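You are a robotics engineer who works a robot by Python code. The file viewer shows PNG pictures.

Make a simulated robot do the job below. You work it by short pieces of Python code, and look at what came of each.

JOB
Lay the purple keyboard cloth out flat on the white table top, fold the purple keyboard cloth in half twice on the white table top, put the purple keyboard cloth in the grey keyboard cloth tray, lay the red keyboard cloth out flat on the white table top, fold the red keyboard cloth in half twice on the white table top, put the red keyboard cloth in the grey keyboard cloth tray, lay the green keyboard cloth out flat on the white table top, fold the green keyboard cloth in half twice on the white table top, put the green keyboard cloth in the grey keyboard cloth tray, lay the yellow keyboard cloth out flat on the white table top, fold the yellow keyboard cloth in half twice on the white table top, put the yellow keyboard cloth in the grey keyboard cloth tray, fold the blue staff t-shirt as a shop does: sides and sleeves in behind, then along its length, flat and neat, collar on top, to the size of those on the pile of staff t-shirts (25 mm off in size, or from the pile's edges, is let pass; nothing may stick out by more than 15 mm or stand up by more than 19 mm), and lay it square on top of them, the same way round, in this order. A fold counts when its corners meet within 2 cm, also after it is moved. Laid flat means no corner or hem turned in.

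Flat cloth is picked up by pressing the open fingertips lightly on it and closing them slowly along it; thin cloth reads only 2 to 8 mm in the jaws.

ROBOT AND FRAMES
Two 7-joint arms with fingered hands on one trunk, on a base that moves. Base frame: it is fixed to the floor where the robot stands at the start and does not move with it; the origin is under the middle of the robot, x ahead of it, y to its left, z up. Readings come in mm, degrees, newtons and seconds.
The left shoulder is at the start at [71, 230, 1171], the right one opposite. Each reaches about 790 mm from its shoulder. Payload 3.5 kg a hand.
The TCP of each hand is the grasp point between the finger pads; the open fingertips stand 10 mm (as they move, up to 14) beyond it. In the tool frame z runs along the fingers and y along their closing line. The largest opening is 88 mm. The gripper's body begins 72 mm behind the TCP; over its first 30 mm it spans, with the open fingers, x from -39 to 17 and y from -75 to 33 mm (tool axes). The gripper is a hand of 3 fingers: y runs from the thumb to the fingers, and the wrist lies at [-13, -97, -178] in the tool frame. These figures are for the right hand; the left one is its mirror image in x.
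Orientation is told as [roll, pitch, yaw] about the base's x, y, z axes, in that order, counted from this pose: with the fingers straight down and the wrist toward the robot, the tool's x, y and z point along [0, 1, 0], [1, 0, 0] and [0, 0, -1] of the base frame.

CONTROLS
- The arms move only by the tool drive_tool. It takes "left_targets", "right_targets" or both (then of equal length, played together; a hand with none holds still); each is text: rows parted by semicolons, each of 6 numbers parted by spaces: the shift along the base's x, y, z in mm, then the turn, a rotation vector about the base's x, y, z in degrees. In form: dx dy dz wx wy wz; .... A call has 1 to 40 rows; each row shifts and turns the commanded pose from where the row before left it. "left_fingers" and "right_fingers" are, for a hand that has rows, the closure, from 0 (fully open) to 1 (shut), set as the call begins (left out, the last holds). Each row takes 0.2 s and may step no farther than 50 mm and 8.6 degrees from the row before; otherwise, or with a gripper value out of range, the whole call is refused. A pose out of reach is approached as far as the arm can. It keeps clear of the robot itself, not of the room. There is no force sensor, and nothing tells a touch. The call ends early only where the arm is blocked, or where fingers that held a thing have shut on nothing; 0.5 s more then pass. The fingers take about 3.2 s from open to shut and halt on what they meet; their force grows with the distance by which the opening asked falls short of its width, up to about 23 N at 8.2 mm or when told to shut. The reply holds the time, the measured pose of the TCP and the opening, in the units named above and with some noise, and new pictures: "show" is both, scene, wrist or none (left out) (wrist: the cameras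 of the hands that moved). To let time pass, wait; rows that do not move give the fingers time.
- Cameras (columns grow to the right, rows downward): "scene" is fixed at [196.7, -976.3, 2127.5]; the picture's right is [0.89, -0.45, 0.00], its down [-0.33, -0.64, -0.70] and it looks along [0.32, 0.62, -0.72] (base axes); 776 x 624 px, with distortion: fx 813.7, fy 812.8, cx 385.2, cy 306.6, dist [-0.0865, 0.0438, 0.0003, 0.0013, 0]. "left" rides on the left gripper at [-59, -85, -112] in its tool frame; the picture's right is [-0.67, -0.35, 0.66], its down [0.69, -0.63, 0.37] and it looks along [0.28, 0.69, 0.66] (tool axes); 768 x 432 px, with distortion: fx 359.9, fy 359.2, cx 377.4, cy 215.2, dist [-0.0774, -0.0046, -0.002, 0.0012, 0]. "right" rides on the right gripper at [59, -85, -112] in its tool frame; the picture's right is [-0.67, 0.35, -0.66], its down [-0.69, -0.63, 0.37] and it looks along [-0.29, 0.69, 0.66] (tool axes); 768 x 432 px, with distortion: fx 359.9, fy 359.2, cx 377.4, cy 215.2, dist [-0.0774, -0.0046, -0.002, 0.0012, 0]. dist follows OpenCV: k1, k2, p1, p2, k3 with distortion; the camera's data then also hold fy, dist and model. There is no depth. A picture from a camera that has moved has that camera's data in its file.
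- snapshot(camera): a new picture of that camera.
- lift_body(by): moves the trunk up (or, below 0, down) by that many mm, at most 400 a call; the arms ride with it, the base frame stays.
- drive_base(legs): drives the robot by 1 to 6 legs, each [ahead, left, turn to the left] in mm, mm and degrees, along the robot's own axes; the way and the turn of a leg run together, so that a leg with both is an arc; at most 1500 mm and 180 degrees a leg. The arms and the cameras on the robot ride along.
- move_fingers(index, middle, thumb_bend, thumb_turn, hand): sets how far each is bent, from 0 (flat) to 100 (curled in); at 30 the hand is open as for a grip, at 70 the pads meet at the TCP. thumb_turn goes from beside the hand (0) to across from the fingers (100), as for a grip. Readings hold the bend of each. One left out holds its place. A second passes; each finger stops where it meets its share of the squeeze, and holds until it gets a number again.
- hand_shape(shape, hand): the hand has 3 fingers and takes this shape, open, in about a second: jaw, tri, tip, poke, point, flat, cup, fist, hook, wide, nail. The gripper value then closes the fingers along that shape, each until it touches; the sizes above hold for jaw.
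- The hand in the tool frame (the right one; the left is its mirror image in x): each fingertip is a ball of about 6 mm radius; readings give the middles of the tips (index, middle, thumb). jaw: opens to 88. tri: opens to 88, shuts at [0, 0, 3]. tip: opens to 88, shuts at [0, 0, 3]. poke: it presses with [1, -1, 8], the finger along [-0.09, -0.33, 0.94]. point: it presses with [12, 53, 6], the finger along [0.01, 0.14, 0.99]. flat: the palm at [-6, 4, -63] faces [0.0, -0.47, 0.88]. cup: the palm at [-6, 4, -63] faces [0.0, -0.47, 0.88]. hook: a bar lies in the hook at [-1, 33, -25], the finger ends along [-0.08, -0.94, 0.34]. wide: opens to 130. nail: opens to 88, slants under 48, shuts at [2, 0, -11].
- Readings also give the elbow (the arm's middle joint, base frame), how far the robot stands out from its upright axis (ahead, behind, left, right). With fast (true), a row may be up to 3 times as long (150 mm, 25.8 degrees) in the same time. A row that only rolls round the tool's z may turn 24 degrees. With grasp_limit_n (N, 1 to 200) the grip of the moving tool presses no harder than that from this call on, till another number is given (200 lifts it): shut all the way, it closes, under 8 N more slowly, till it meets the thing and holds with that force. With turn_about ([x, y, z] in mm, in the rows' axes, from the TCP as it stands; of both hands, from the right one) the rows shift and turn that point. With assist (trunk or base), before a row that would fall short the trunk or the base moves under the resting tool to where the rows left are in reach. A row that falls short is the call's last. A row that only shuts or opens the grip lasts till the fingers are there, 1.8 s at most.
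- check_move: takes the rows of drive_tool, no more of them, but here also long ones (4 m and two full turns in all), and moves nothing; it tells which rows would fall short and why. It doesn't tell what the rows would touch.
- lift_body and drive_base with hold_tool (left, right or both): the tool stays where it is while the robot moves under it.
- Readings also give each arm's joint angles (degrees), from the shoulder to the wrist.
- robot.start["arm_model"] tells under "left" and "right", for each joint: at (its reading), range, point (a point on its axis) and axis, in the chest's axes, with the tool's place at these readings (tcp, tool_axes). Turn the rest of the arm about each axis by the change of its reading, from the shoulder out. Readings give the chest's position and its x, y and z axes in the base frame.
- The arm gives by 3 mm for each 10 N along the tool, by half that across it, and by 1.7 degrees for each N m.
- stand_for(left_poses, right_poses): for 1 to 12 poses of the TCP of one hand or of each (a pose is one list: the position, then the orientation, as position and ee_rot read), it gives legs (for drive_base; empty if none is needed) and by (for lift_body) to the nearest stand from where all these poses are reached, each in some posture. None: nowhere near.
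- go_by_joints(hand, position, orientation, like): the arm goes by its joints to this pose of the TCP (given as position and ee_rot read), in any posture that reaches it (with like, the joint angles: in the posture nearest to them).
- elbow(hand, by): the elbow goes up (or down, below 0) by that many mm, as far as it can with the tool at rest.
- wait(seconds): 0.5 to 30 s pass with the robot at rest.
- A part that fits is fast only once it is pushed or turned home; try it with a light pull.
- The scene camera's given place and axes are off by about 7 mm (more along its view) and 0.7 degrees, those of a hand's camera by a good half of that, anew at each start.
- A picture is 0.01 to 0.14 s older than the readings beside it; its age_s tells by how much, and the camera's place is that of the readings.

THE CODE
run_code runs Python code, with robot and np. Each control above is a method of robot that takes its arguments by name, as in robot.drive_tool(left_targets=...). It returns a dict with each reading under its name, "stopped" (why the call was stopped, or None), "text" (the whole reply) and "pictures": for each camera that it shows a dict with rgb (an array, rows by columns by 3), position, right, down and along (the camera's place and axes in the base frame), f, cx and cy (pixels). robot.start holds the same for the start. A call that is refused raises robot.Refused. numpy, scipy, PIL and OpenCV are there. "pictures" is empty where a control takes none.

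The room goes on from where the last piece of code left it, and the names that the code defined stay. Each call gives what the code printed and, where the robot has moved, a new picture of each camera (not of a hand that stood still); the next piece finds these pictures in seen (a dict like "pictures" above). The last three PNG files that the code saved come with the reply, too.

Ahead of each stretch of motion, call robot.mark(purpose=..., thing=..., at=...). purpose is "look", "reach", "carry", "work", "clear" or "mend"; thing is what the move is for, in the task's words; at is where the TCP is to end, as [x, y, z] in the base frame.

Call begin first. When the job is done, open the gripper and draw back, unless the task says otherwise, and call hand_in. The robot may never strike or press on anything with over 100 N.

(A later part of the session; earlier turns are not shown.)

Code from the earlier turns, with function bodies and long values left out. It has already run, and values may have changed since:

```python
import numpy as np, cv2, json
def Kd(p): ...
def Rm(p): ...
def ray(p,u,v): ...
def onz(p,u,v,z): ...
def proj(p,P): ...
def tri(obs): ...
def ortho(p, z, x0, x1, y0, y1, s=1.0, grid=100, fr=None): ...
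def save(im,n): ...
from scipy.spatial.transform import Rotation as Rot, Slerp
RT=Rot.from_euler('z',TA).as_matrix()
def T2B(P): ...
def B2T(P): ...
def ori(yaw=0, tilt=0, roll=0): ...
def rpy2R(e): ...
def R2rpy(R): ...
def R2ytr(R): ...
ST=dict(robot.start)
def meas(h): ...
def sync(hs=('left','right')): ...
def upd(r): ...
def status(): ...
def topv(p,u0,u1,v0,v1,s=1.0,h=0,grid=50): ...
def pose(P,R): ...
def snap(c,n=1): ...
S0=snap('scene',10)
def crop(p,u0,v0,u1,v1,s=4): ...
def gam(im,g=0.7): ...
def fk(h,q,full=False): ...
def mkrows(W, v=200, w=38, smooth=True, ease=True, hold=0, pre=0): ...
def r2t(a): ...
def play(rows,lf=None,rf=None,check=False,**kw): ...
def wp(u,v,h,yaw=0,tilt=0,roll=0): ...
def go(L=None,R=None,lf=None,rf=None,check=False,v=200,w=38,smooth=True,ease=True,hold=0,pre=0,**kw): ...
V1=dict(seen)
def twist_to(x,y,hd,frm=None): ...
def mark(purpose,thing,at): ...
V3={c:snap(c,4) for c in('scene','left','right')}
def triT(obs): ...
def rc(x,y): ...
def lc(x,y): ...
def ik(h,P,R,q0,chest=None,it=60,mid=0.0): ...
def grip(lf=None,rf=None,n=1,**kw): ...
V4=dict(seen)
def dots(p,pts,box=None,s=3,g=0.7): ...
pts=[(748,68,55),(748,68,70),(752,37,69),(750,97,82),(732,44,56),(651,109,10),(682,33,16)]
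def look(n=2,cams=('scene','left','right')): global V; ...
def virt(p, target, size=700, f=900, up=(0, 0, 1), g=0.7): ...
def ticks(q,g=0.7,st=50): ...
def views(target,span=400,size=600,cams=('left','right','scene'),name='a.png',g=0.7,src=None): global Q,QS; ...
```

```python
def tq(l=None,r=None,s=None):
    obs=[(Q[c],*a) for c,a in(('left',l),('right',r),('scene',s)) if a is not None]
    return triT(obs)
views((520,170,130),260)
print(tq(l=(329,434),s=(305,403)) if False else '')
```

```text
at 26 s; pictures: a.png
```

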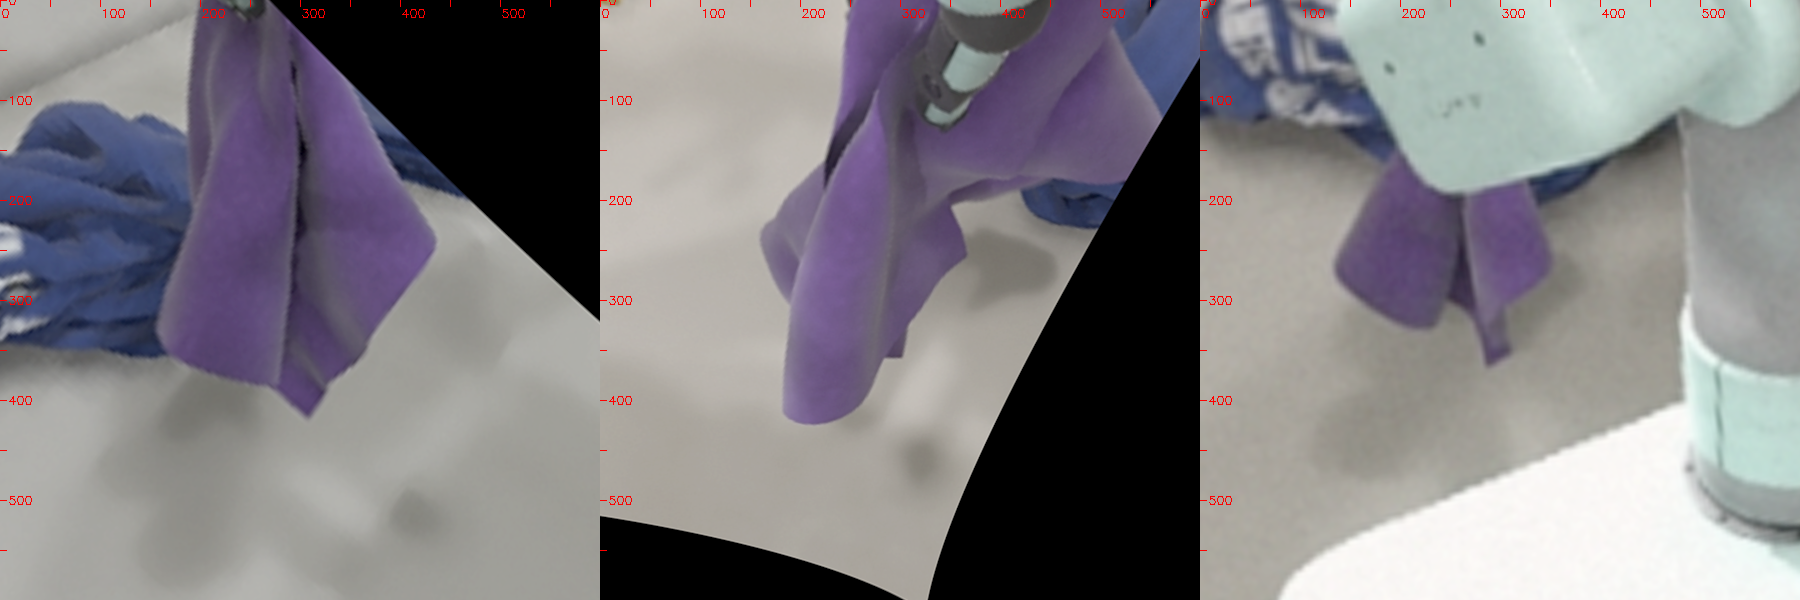

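```python
print(tq(l=(309,418),r=(303,357)), tq(l=(309,418),s=(287,366)),tq(l=(309,418),r=(303,357),s=(287,366)))
print(tq(l=(436,243),r=(205,423)), tq(l=(436,243),s=(351,262)))
print(tq(l=(158,330),r=(161,235)), tq(l=(158,330),s=(135,265)))
print(tq(l=(309,418),r=(366,255)))
```

```text
(array([522.9, 164.1,  61.6]), [2.4, 2.4]) (array([511.9, 165.4,  81.7]), [9.4, 9.4]) (array([518.6, 165.8,  75.2]), [7.6, 9.0, 12.9])
(array([505.5, 104.7, 186.5]), [0.2, 0.2]) (array([520. , 118. , 186.3]), [11.8, 11.8])
(array([454. , 186.6, 145.3]), [7.2, 7.2]) (array([458.7, 202.4, 144.6]), [4.6, 4.6])
(array([547.7, 207. ,  44. ]), [26.7, 26.7])
at 26 s; pictures: none, as the robot has not moved
```

```python
Lp=[wp(330,130,230,-25,0,-45),wp(450,164,205,0,0,-80)]; Rp=[wp(520,190,320,45),wp(520,190,380,45)]
r=go(L=Lp,R=Rp,check=True)
mark('reach','corner of the purple keyboard cloth',(520,164,195))
go(L=Lp,R=Rp,lf=0.3); status()
look(); views((522,165,215),220)
```

```text
every row is in reach
left T [451.7 165.6 204.3] ytr [ -0.2  -0.3 -79.9] open 62.3 err [ 1.7  1.6 -0.7] elbow [ 156.1 -141.    66. ] q [ 14.  10. -20. 129.  58. -60.  79.]
right T [522.2 191.9 378.7] ytr [45.  -0.   0.1] open 0.0 err [ 2.2  1.9 -1.3] elbow [837.4  74.8 407. ] q [  87.   58.  -34.  116.  123. -109.   68.]
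t 29.7 base [ 433.5 -249. ] 0.7 chest [ 433.9 -234.6  365.7] bow 8.3 [-223.0, 232.0] stopped None
at 30 s; pictures: scene, right, left, a.png
```

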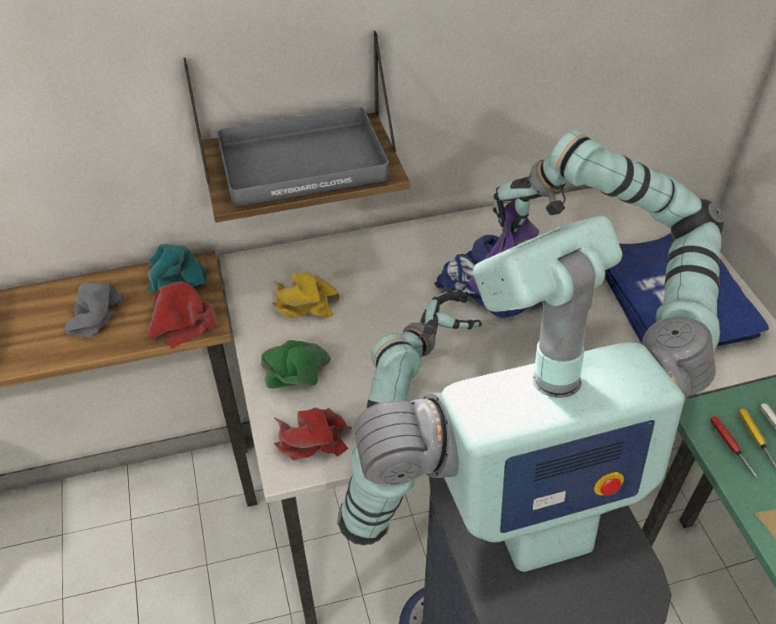

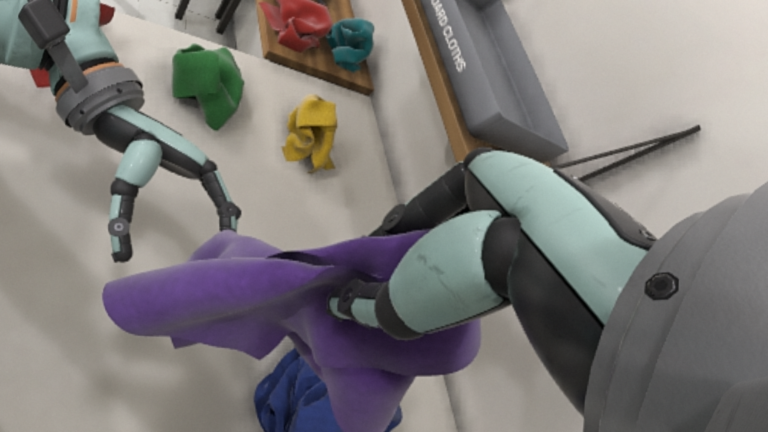

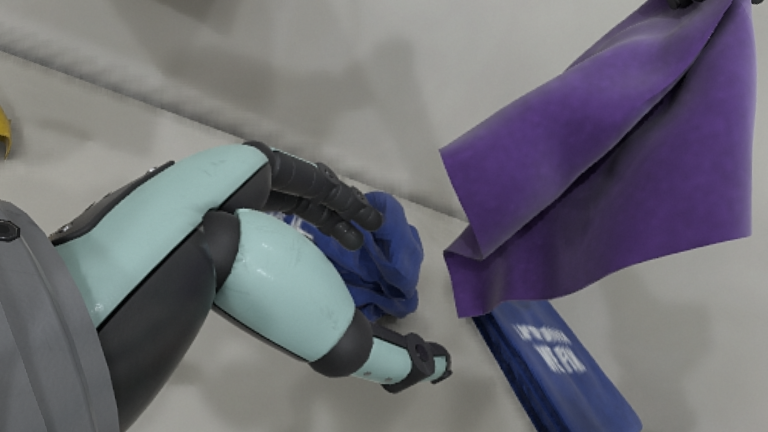

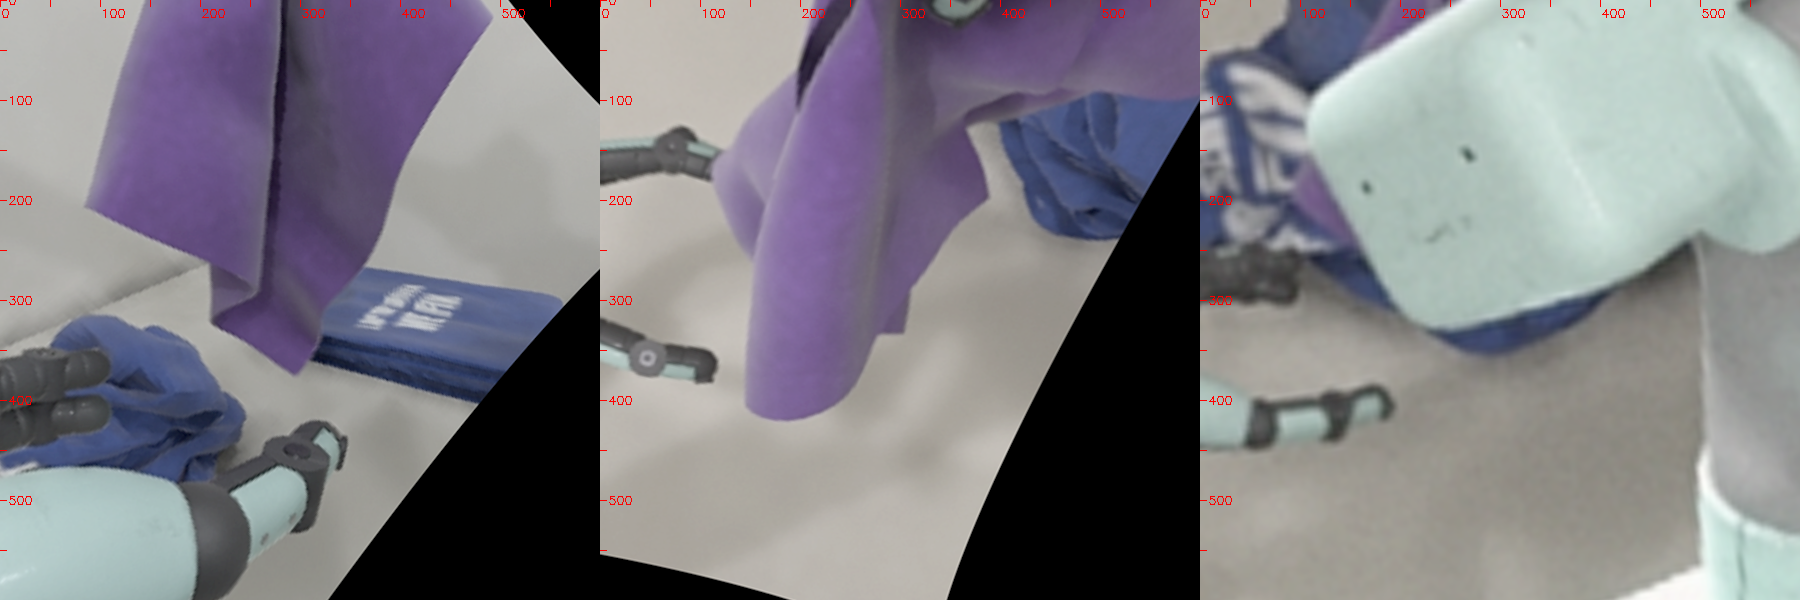

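```python
def tips(h):
    p,R=meas(h); return B2T(np.array(ST[h+'_fingertips'])@R.T+p)
V5=dict(V)
print(tq(l=(297,375),r=(305,333)),tq(l=(213,322),r=(255,250)),tq(l=(490,18),r=(175,418)))
# same corner from the earlier left view, shifted by the lift
T=tips('left'); print(T)
for c in Q: print(c,proj(Q[c],T2B(T)))
T=tips('right'); print(T)
save(np.hstack([dots(V['left'],tips('left'),(320,190,480,400),4),dots(V['right'],tips('left'),(90,130,250,340),4),dots(V['scene'],tips('left'),(420,265,500,370),8)]),'a.png')
```

```text
(array([524. , 163.9, 182.7]), [3.1, 3.1]) (array([499. , 184.3, 210.2]), [2.9, 2.9]) (array([505.5, 105.1, 302.5]), [0.1, 0.1])
[[455.9 203.2 208.6]
 [452.6 202.3 195.6]
 [454.6 128.  203.3]]
left [[ 86.8 367.6]
 [ 86.2 411.2]
 [312.5 451.6]]
right [[159.1 175.7]
 [156.3 189.4]
 [101.5 360.6]]
scene [[ 93.  304.8]
 [ 87.2 333.6]
 [179.5 449. ]]
[[517.7 189.7 375.7]
 [525.4 200.6 374.7]
 [529.  184.7 375.6]]
at 30 s; pictures: a.png
```

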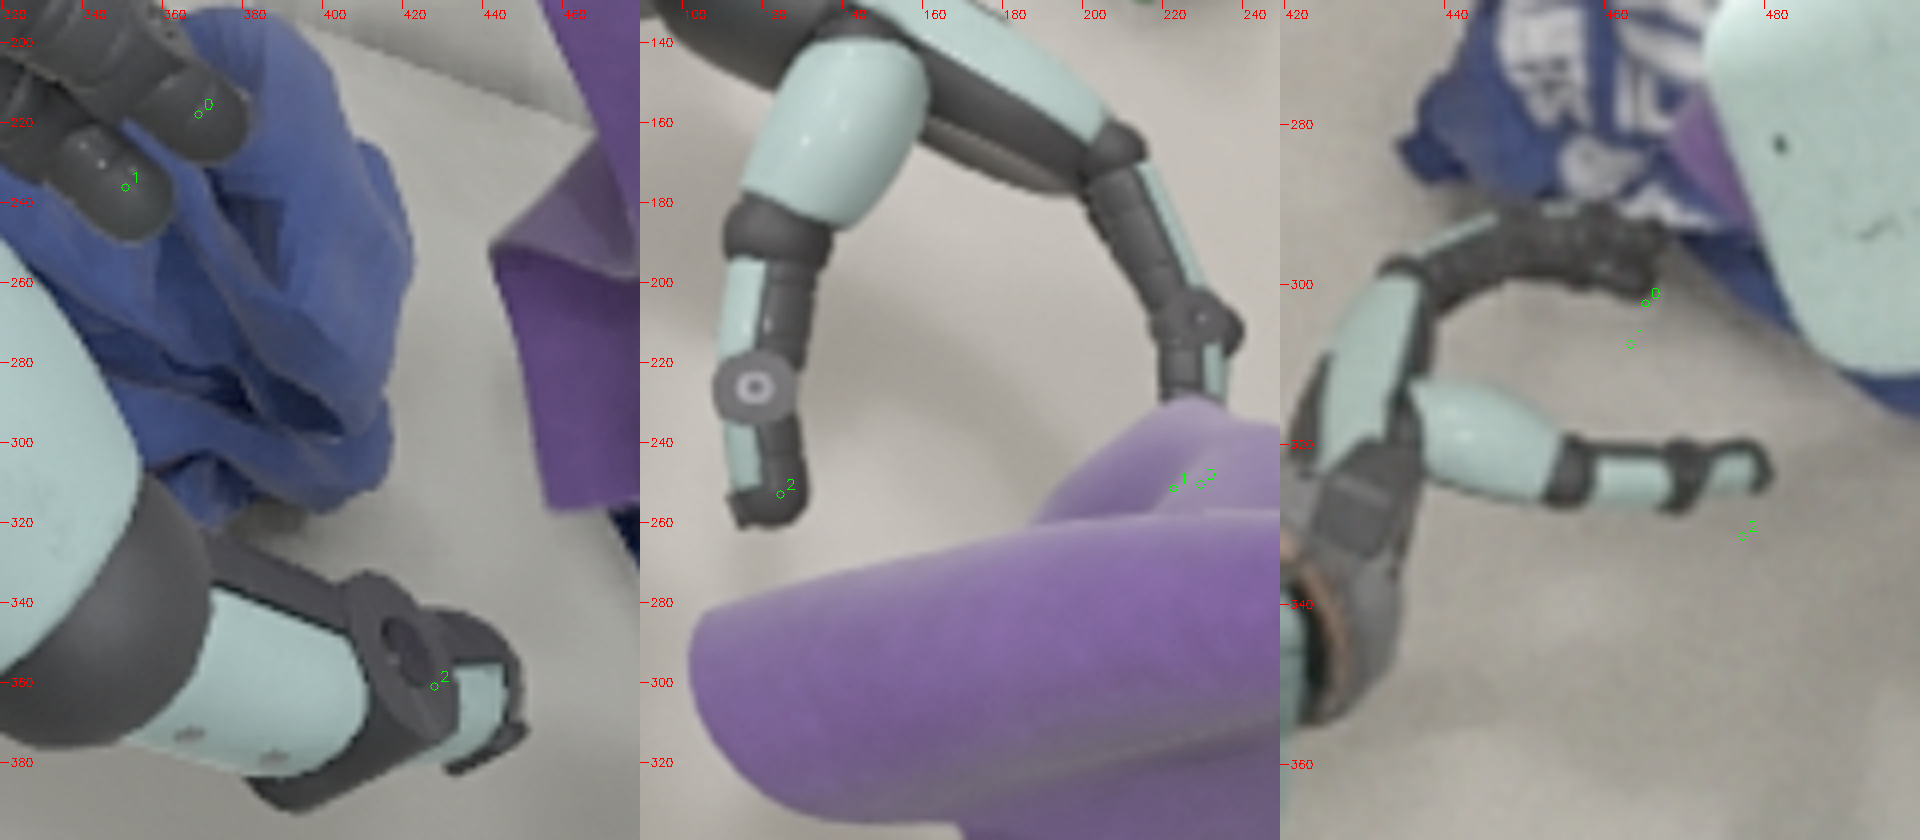

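```python
go(L=[wp(485,164,196,0,0,-80),wp(519,164,196,0,0,-80)],v=120)
grip(lf=1,n=1); print(ST['left_opening'],ST['time'])
look(1); views((522,165,215),220); status()
```

```text
0.0 35.7
left T [520.8 166.  194.8] ytr [ -0.2  -0.3 -79.9] open 0.0 err [ 1.8  2.  -1.2] elbow [ 176.5 -116.4   70. ] q [ 19.   7. -32. 122.  41. -53.  88.]
right T [522.2 191.3 379.1] ytr [45.  -0.   0.1] open 0.0 err [ 2.2  1.3 -0.9] elbow [837.4  74.8 408. ] q [  87.   58.  -34.  116.  123. -109.   68.]
t 35.7 base [ 433.5 -249. ] 0.7 chest [ 434.1 -234.6  366. ] bow 8.3 [-223.0, 232.0] stopped None
at 36 s; pictures: scene, left, a.png
```

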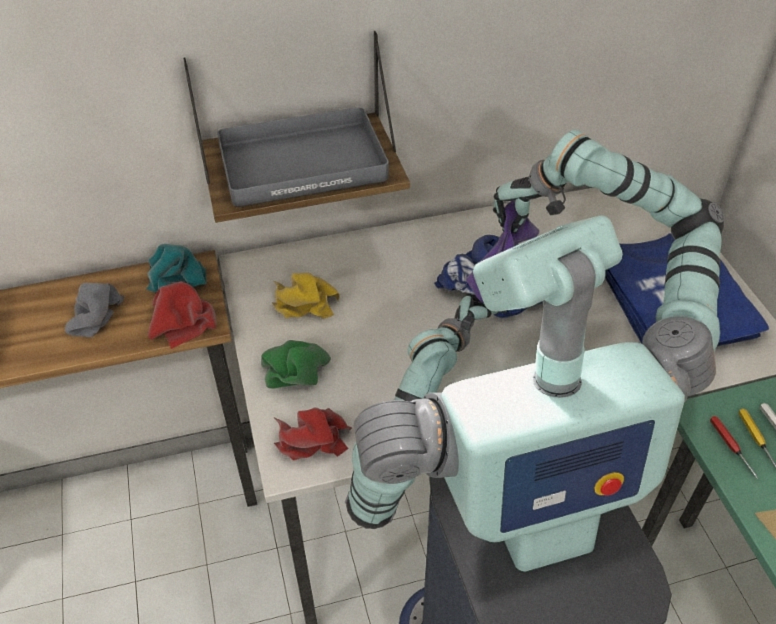

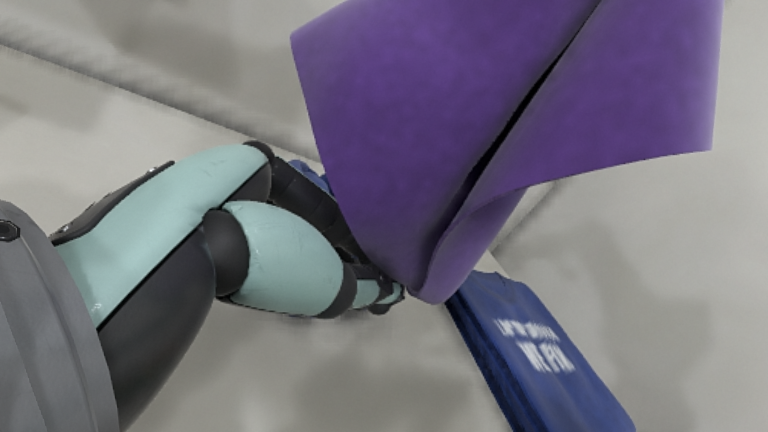

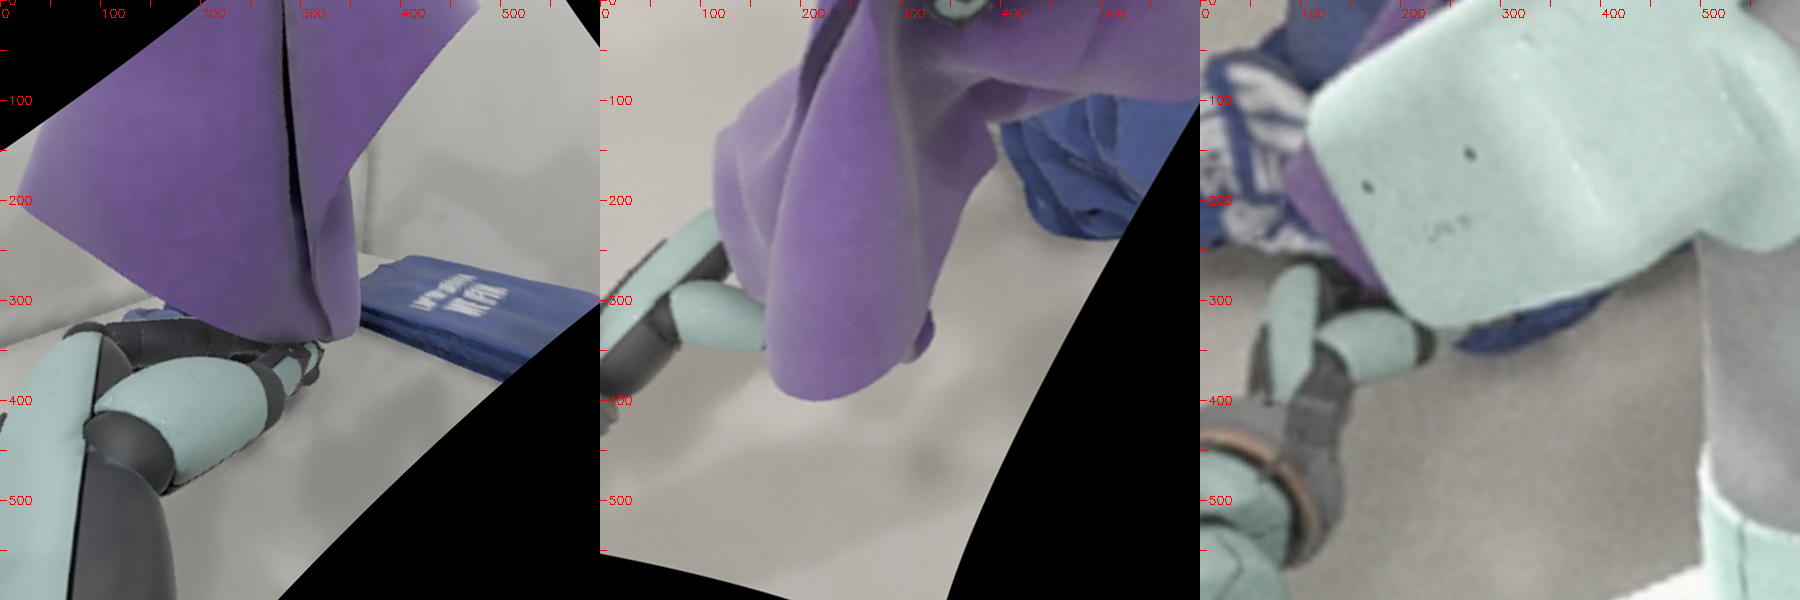

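```python
mark('work','purple keyboard cloth',(410,170,290))
go(L=[wp(420,168,270,0,0,-55)],v=150); status()
look(1); views((470,175,300),300)
```

```text
left T [422.2 169.8 268.4] ytr [ -0.1  -0.3 -55. ] open 0.0 err [ 2.2  1.8 -1.6] elbow [ 85.7   0.5 153. ] q [ 41.  28. -21. 137.  70. -97. 116.]
right T [521.8 191.4 379.2] ytr [45.  -0.   0.1] open 0.0 err [ 1.8  1.4 -0.8] elbow [837.4  74.8 408. ] q [  87.   58.  -34.  116.  123. -109.   68.]
t 38.3 base [ 433.5 -249. ] 0.7 chest [ 433.7 -234.1  365.7] bow 8.4 [-223.0, 232.0] stopped None
at 39 s; pictures: scene, left, a.png
```

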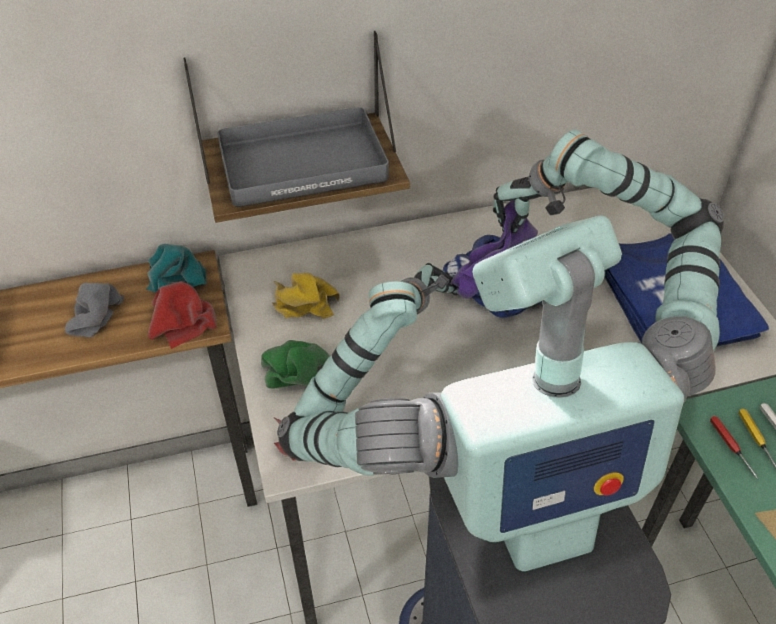

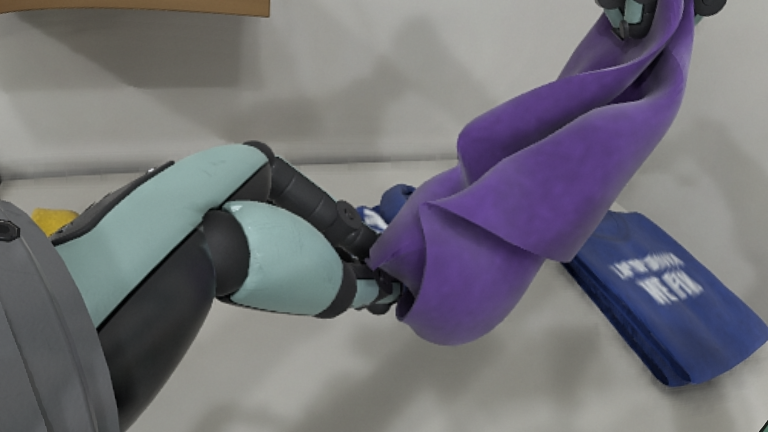

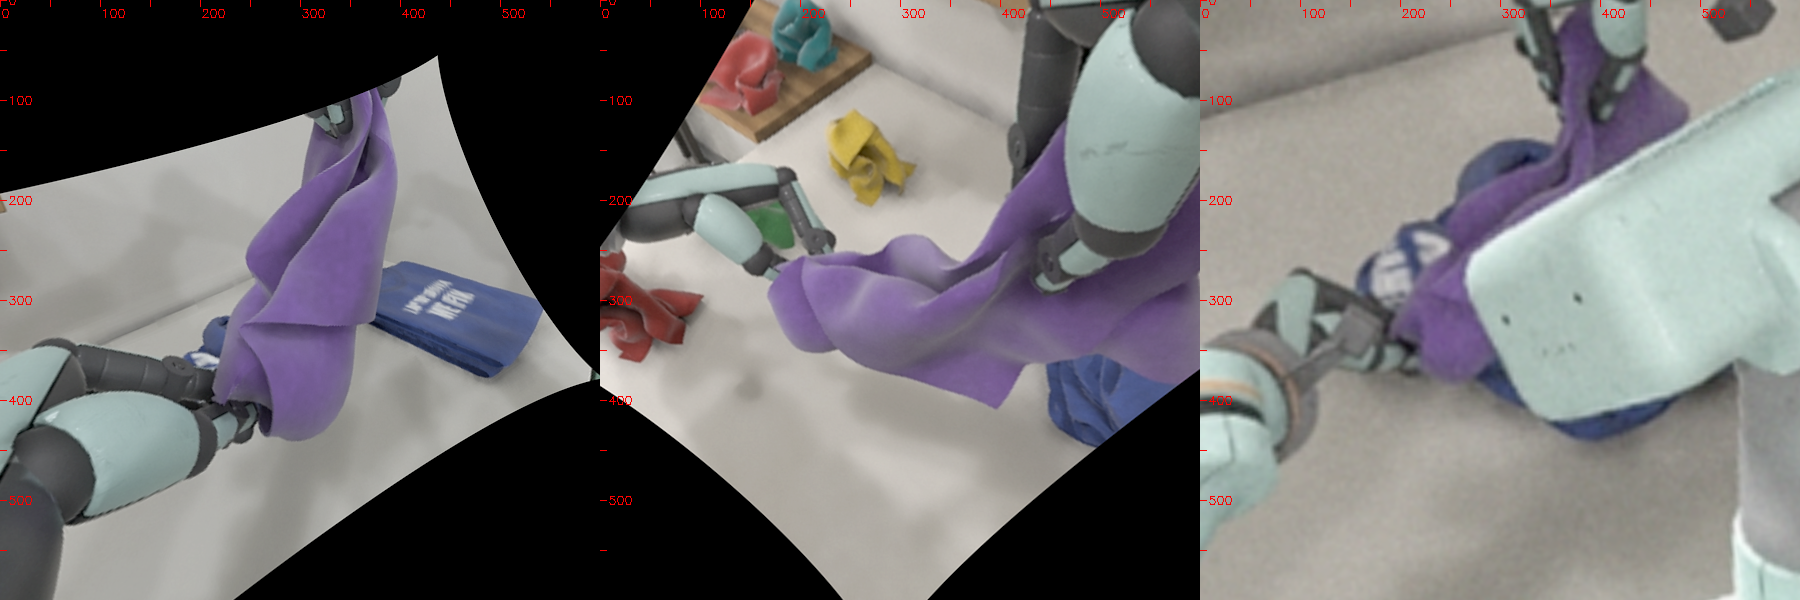

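```python
go(L=[wp(405,170,360,-10,0,-30)],R=[wp(530,190,380,45)],v=150)
grip(rf=0.45)
Lp=[wp(405,175,400,-15,0,-15),wp(405,180,430,-20,0,-10)]; Rp=[wp(590,175,400,45,5),wp(660,130,300,50,15)]
go(L=Lp,R=Rp,rf=0.3); status()
look(1); views((420,180,250),480)
```

```text
left T [406.7 181.4 429.2] ytr [-20.   -0.2  -9.9] open 0.0 err [ 1.7  1.4 -0.8] elbow [102.1 103.1 433. ] q [  98.   43.  -34.  110.  126. -129.  112.]
right T [662.  131.3 299. ] ytr [50.  15.  -0.1] open 62.3 err [ 2.   1.3 -1. ] elbow [938.  -89.1 254. ] q [ 25.  64.  19. 137. 122. -96.  35.]
t 44.8 base [ 433.5 -249. ] 0.7 chest [ 434.4 -234.5  365.8] bow 8.3 [-223.0, 232.0] stopped None
at 45 s; pictures: scene, right, left, a.png
```

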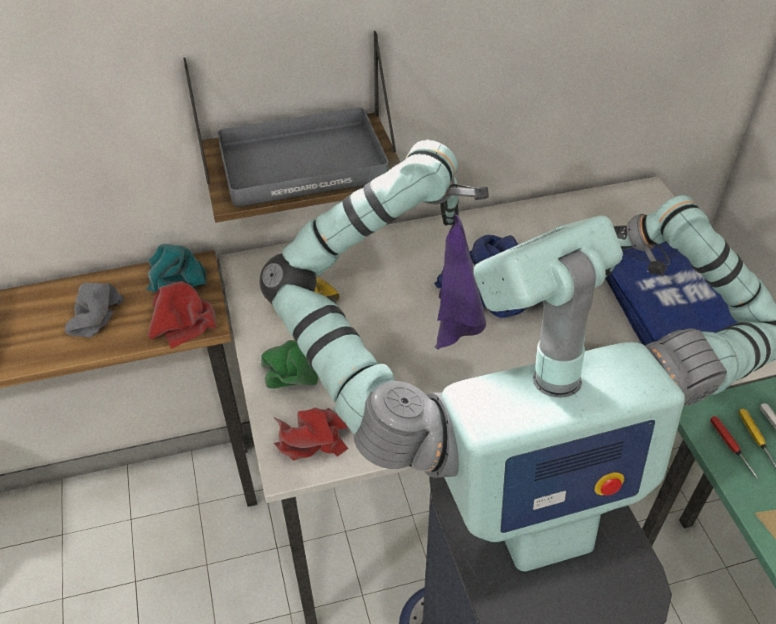

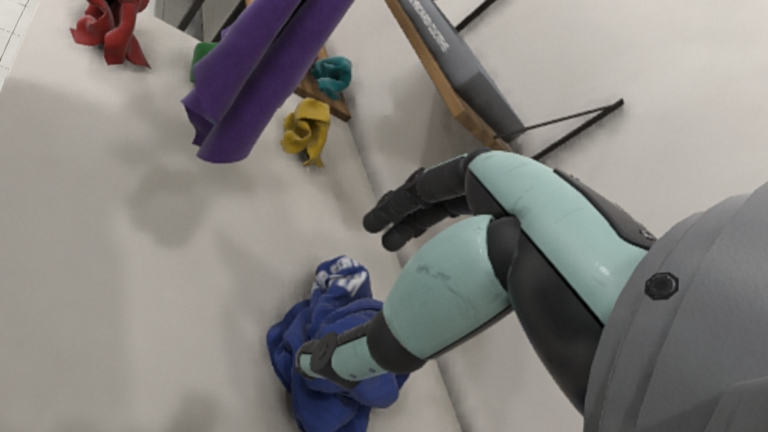

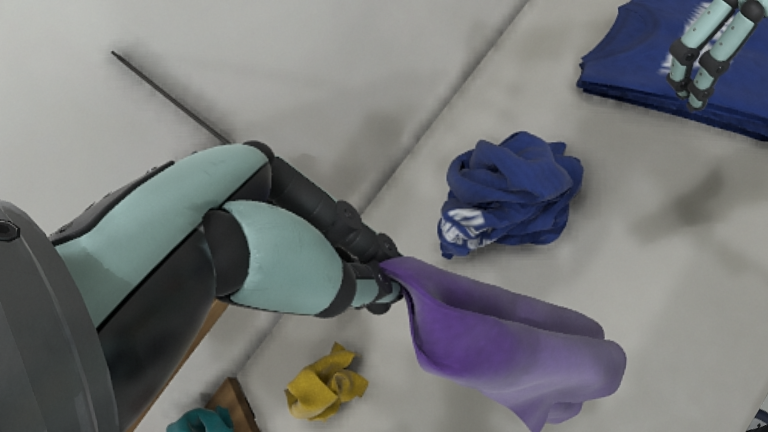

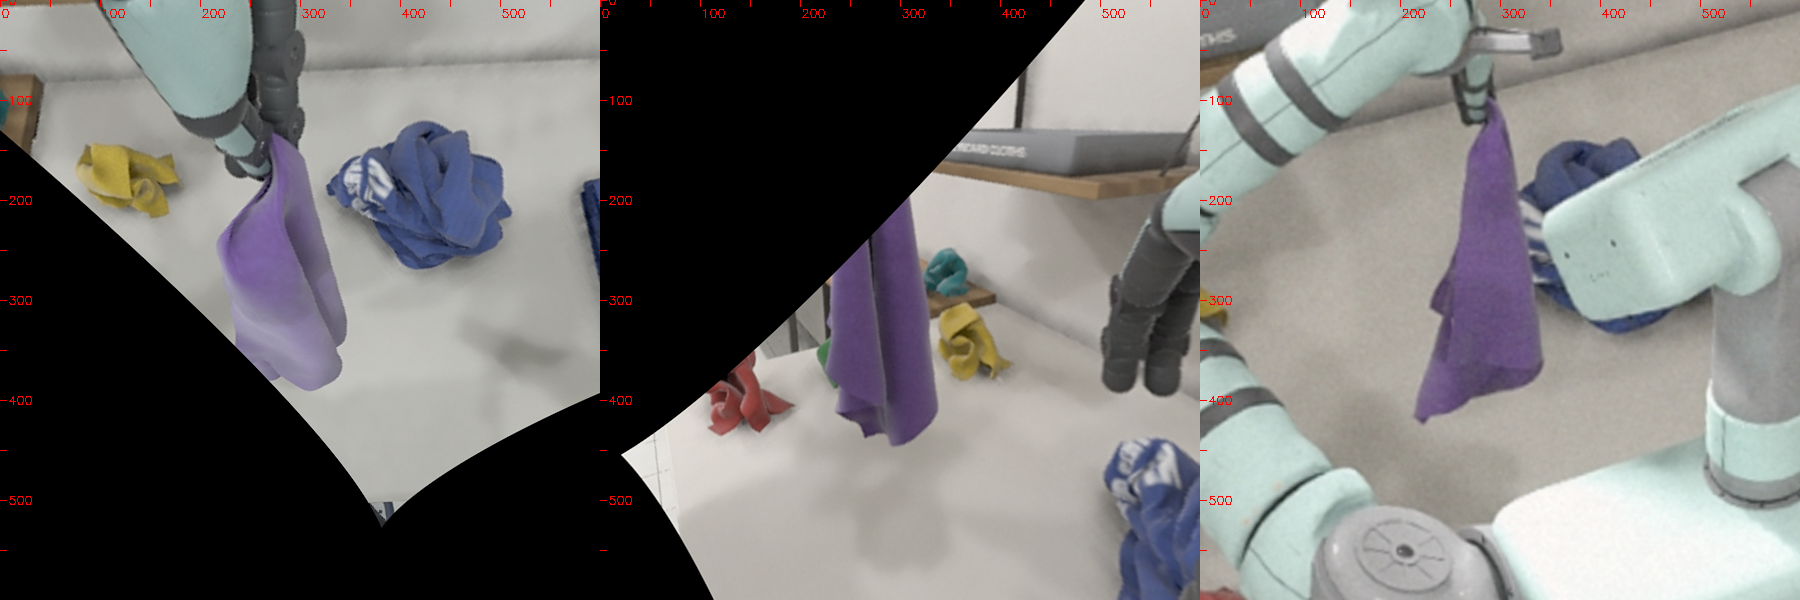

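```python
V6=dict(V)
Sx=V3['scene']
ims=[topv(S0,-100,1250,-60,730,1.0,grid=100),topv(V1['left'],-100,1250,-60,730,1.0,grid=100)]
save(np.hstack([dots(S0,[],(200,170,420,270),4),dots(V6['right'],[],(260,80,360,180),4),dots(V5['right'],[],(260,80,360,180),4)]),'a.png')
save(np.hstack([dots(S0,[],(590,220,780,360),4),dots(V6['left'],[],(560,0,700,140),4),dots(V3['left'],[],(340,0,480,140),4)]),'b.png')
save(np.hstack([dots(S0,[],(255,260,365,470),4),dots(V6['right'],[],(50,0,190,210),4),dots(V3['left'],[],(500,222,640,432),4)]),'c.png')
```

```text
at 45 s; pictures: a.png, b.png, c.png
```

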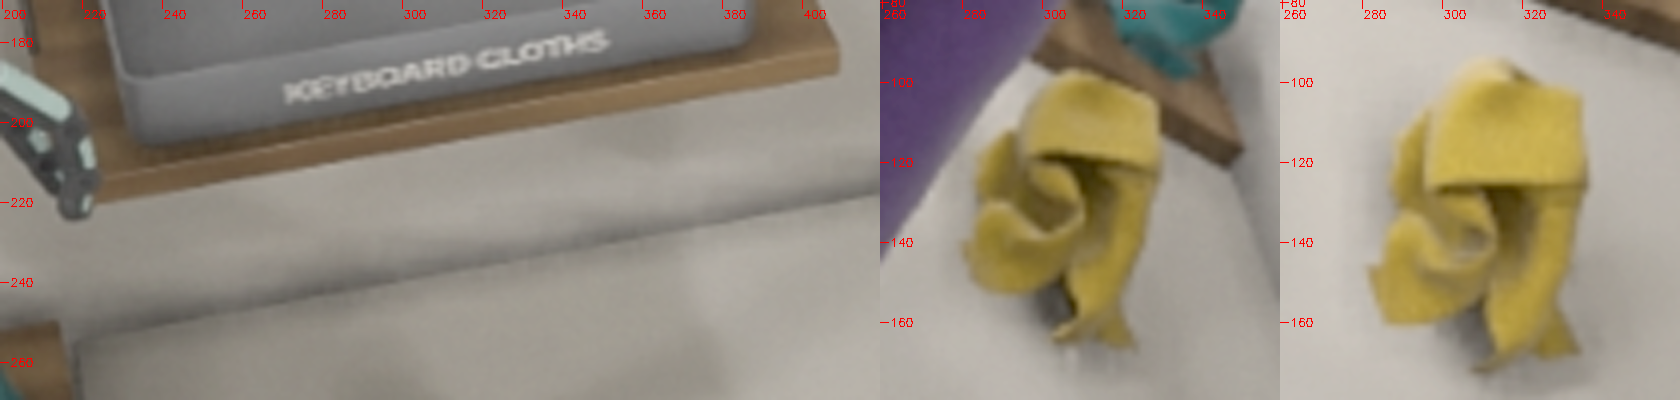

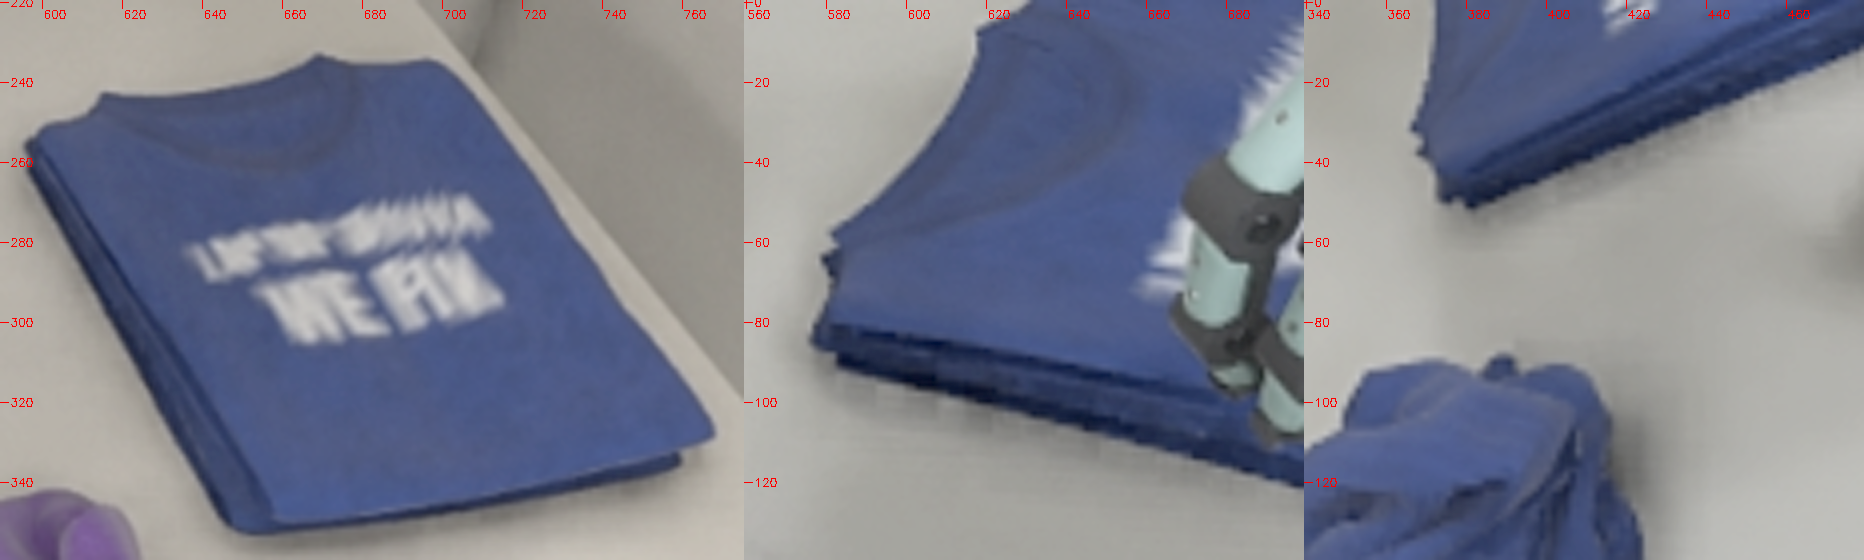

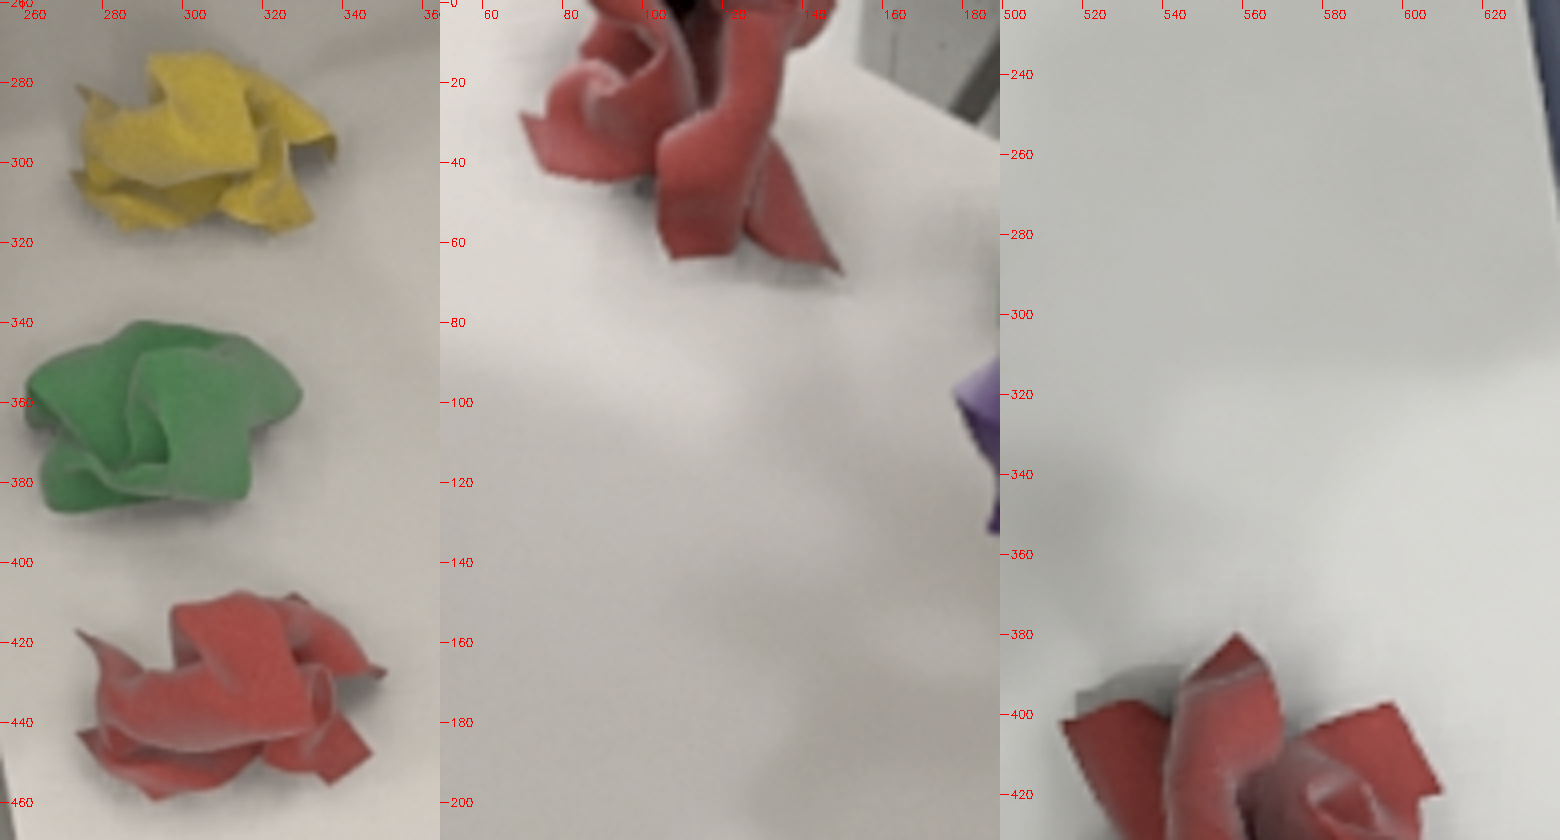

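```python
from scipy.optimize import least_squares
CAL={c:np.zeros(6) for c in('scene','left','right')}
def corr(p,x):
    raw=p.get('raw') or {k:np.array(p[k],float) for k in('position','right','down','along')}
    R=Rm(raw); q=dict(p); q['raw']=raw
    q['position']=raw['position']+R.T@x[:3]
    R2=Rot.from_rotvec(np.radians(x[3:])).as_matrix()@R
    q['right'],q['down'],q['along']=R2
    return q
OBS=[ [('scene',S0,351,427.5),('right',V6['right'],107.5,64),('left',V3['left'],558.5,379.5)],
 [('scene',S0,347.5,447.5),('right',V6['right'],75,41),('left',V3['left'],597.5,397)],
 [('scene',S0,337,455.5),('right',V6['right'],69.5,27.5),('left',V3['left'],610,419.5)],
 [('scene',S0,328.5,408),('right',V6['right'],150.5,68.5),('left',V3['left'],514.5,401.5)],
 [('scene',S0,338.5,299),('right',V6['right'],303,164.5),('right',V5['right'],307,172.5)],
 [('scene',S0,615,242.3),('left',V6['left'],581,58),('left',V3['left'],366,31)],
 [('scene',S0,669,233),('left',V6['left'],617.5,7.5)],
 [('left',V5['left'],457.5,318),('right',V5['right'],175,347.5)] ]
th=T2B([454.6,128,203.3]); ix=T2B([455.9,203.2,208.6]); md=T2B([452.6,202.3,195.6])
KNOWN=[('scene',V5['scene'],478.3,322.5,th),('right',V5['right'],123.5,253.5,th),('left',V5['left'],369.5,218.5,ix),('left',V5['left'],350.5,237.5,md)]
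def ba(OBS,KNOWN,sp=25,sr=1.5):
    X0=np.array([tri([(p,u,v) for c,p,u,v in o])[0] for o in OBS])
    def f(x):
        cal={'scene':x[:6],'left':x[6:12],'right':x[12:18]}; X=x[18:].reshape(-1,3); r=[]
        for o,P in zip(OBS,X):
            for c,p,u,v in o: r+=list((proj(corr(p,cal[c]),P)[0]-[u,v])/0.8)
        for c,p,u,v,P in KNOWN: r+=list((proj(corr(p,cal[c]),P)[0]-[u,v])/1.0)
        r+=list(x[:3]/sp)+list(x[3:6]/sr)+list(x[6:9]/2.5)+list(x[9:12]/0.3)+list(x[12:15]/2.5)+list(x[15:18]/0.3)
        return np.array(r)
    s=least_squares(f,np.r_[np.zeros(18),X0.ravel()],loss='soft_l1',f_scale=2)
    return s
s=ba(OBS,KNOWN); print(s.x[:18].reshape(3,6).round(2).tolist()); print(B2T(s.x[18:].reshape(-1,3))); print(s.fun)
```

```text
[[-2.04, -3.95, -9.81, 0.79, 0.03, -0.06], [0.06, -0.54, -3.98, 0.09, -0.1, 0.02], [2.04, 0.02, -0.61, -0.34, -0.08, 0.15]]
[[ 189.7   95.2   -0.8]
 [ 171.    48.5    0.4]
 [ 145.    36.3   -0.2]
 [ 155.7  156.2   -1.1]
 [ 244.9  448.1    3.9]
 [ 929.   427.    37.8]
 [1080.2  429.3   30.8]
 [ 523.1  164.7  183.9]]
[ 0.5 -0.2  0.   0.2  0.1  0.4  0.3  0.4  0.2 -0.1 -0.1  0.1 -0.8  0.6 -0.4 -0.6 -0.7 -0.7 -0.1 -0.8  0.1  0.3  0.7  0.2  0.1  0.2  0.1  0.1  0.1 -0.2 -0.
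 -0.1  0.2 -0.1 -0.   0.3 -0.   0.2 -0.1 -0.1  0.5  1.1  1.4 -0.6 -0.1 -0.3 -1.7  0.8 -0.8 -0.1  0.2 -1.1 -0.1 -0.2 -0.4  0.5  0.  -0.   0.  -0.2 -1.6  0.3
 -0.3  0.1  0.8  0.  -0.2 -1.1 -0.3  0.5]
at 45 s; pictures: none, as the robot has not moved
```

```python
CAL={'scene':s.x[:6].copy(),'left':s.x[6:12].copy(),'right':s.x[12:18].copy()}
def look(n=1,cams=('scene','left','right')):
    global V
    V={c:corr(snap(c,n),CAL[c]) for c in cams}; return V
look(3); views((405,180,210),260,g=0.55)
```

```text
at 49 s; pictures: a.png
```

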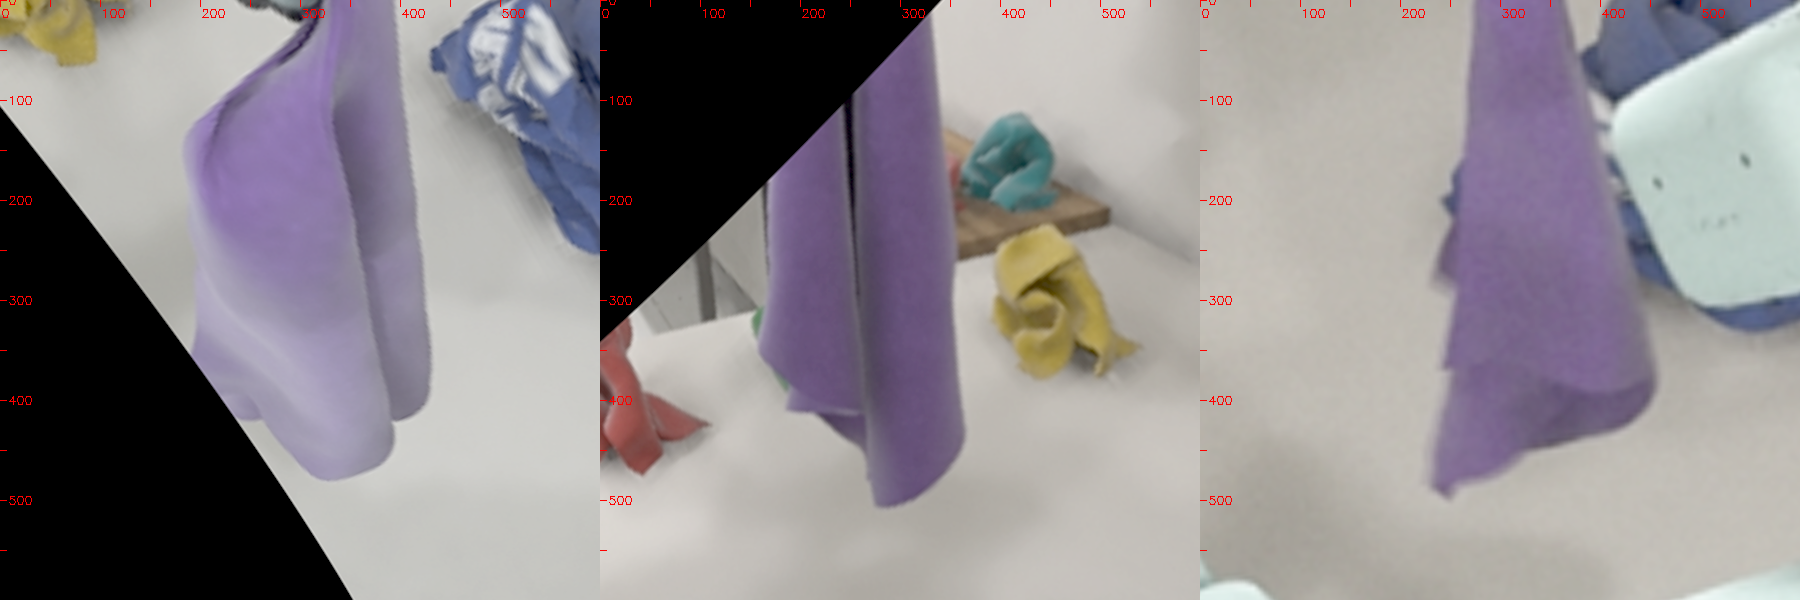

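```python
print(tq(r=(187,408),s=(248,497)),tq(r=(158,350),s=(241,370)),tq(r=(158,350),s=(450,385)),tq(r=(290,505),s=(440,410)), tq(l=(330,480),r=(215,400)),tq(l=(400,420),r=(330,495)))
look(2); views((405,180,210),260,g=0.55)
```

```text
(array([364.3, 139.2, 142.1]), [1.0, 1.0]) (array([370. , 139.4, 195.1]), [18.5, 18.5]) (array([441.1, 101.2, 223.9]), [1.7, 1.7]) (array([458.8, 146.6, 150.7]), [0.7, 0.7]) (array([429. , 116.7, 190.5]), [10.8, 10.8]) (array([462. , 150.5, 153.2]), [10.8, 10.8])
at 50 s; pictures: a.png
```

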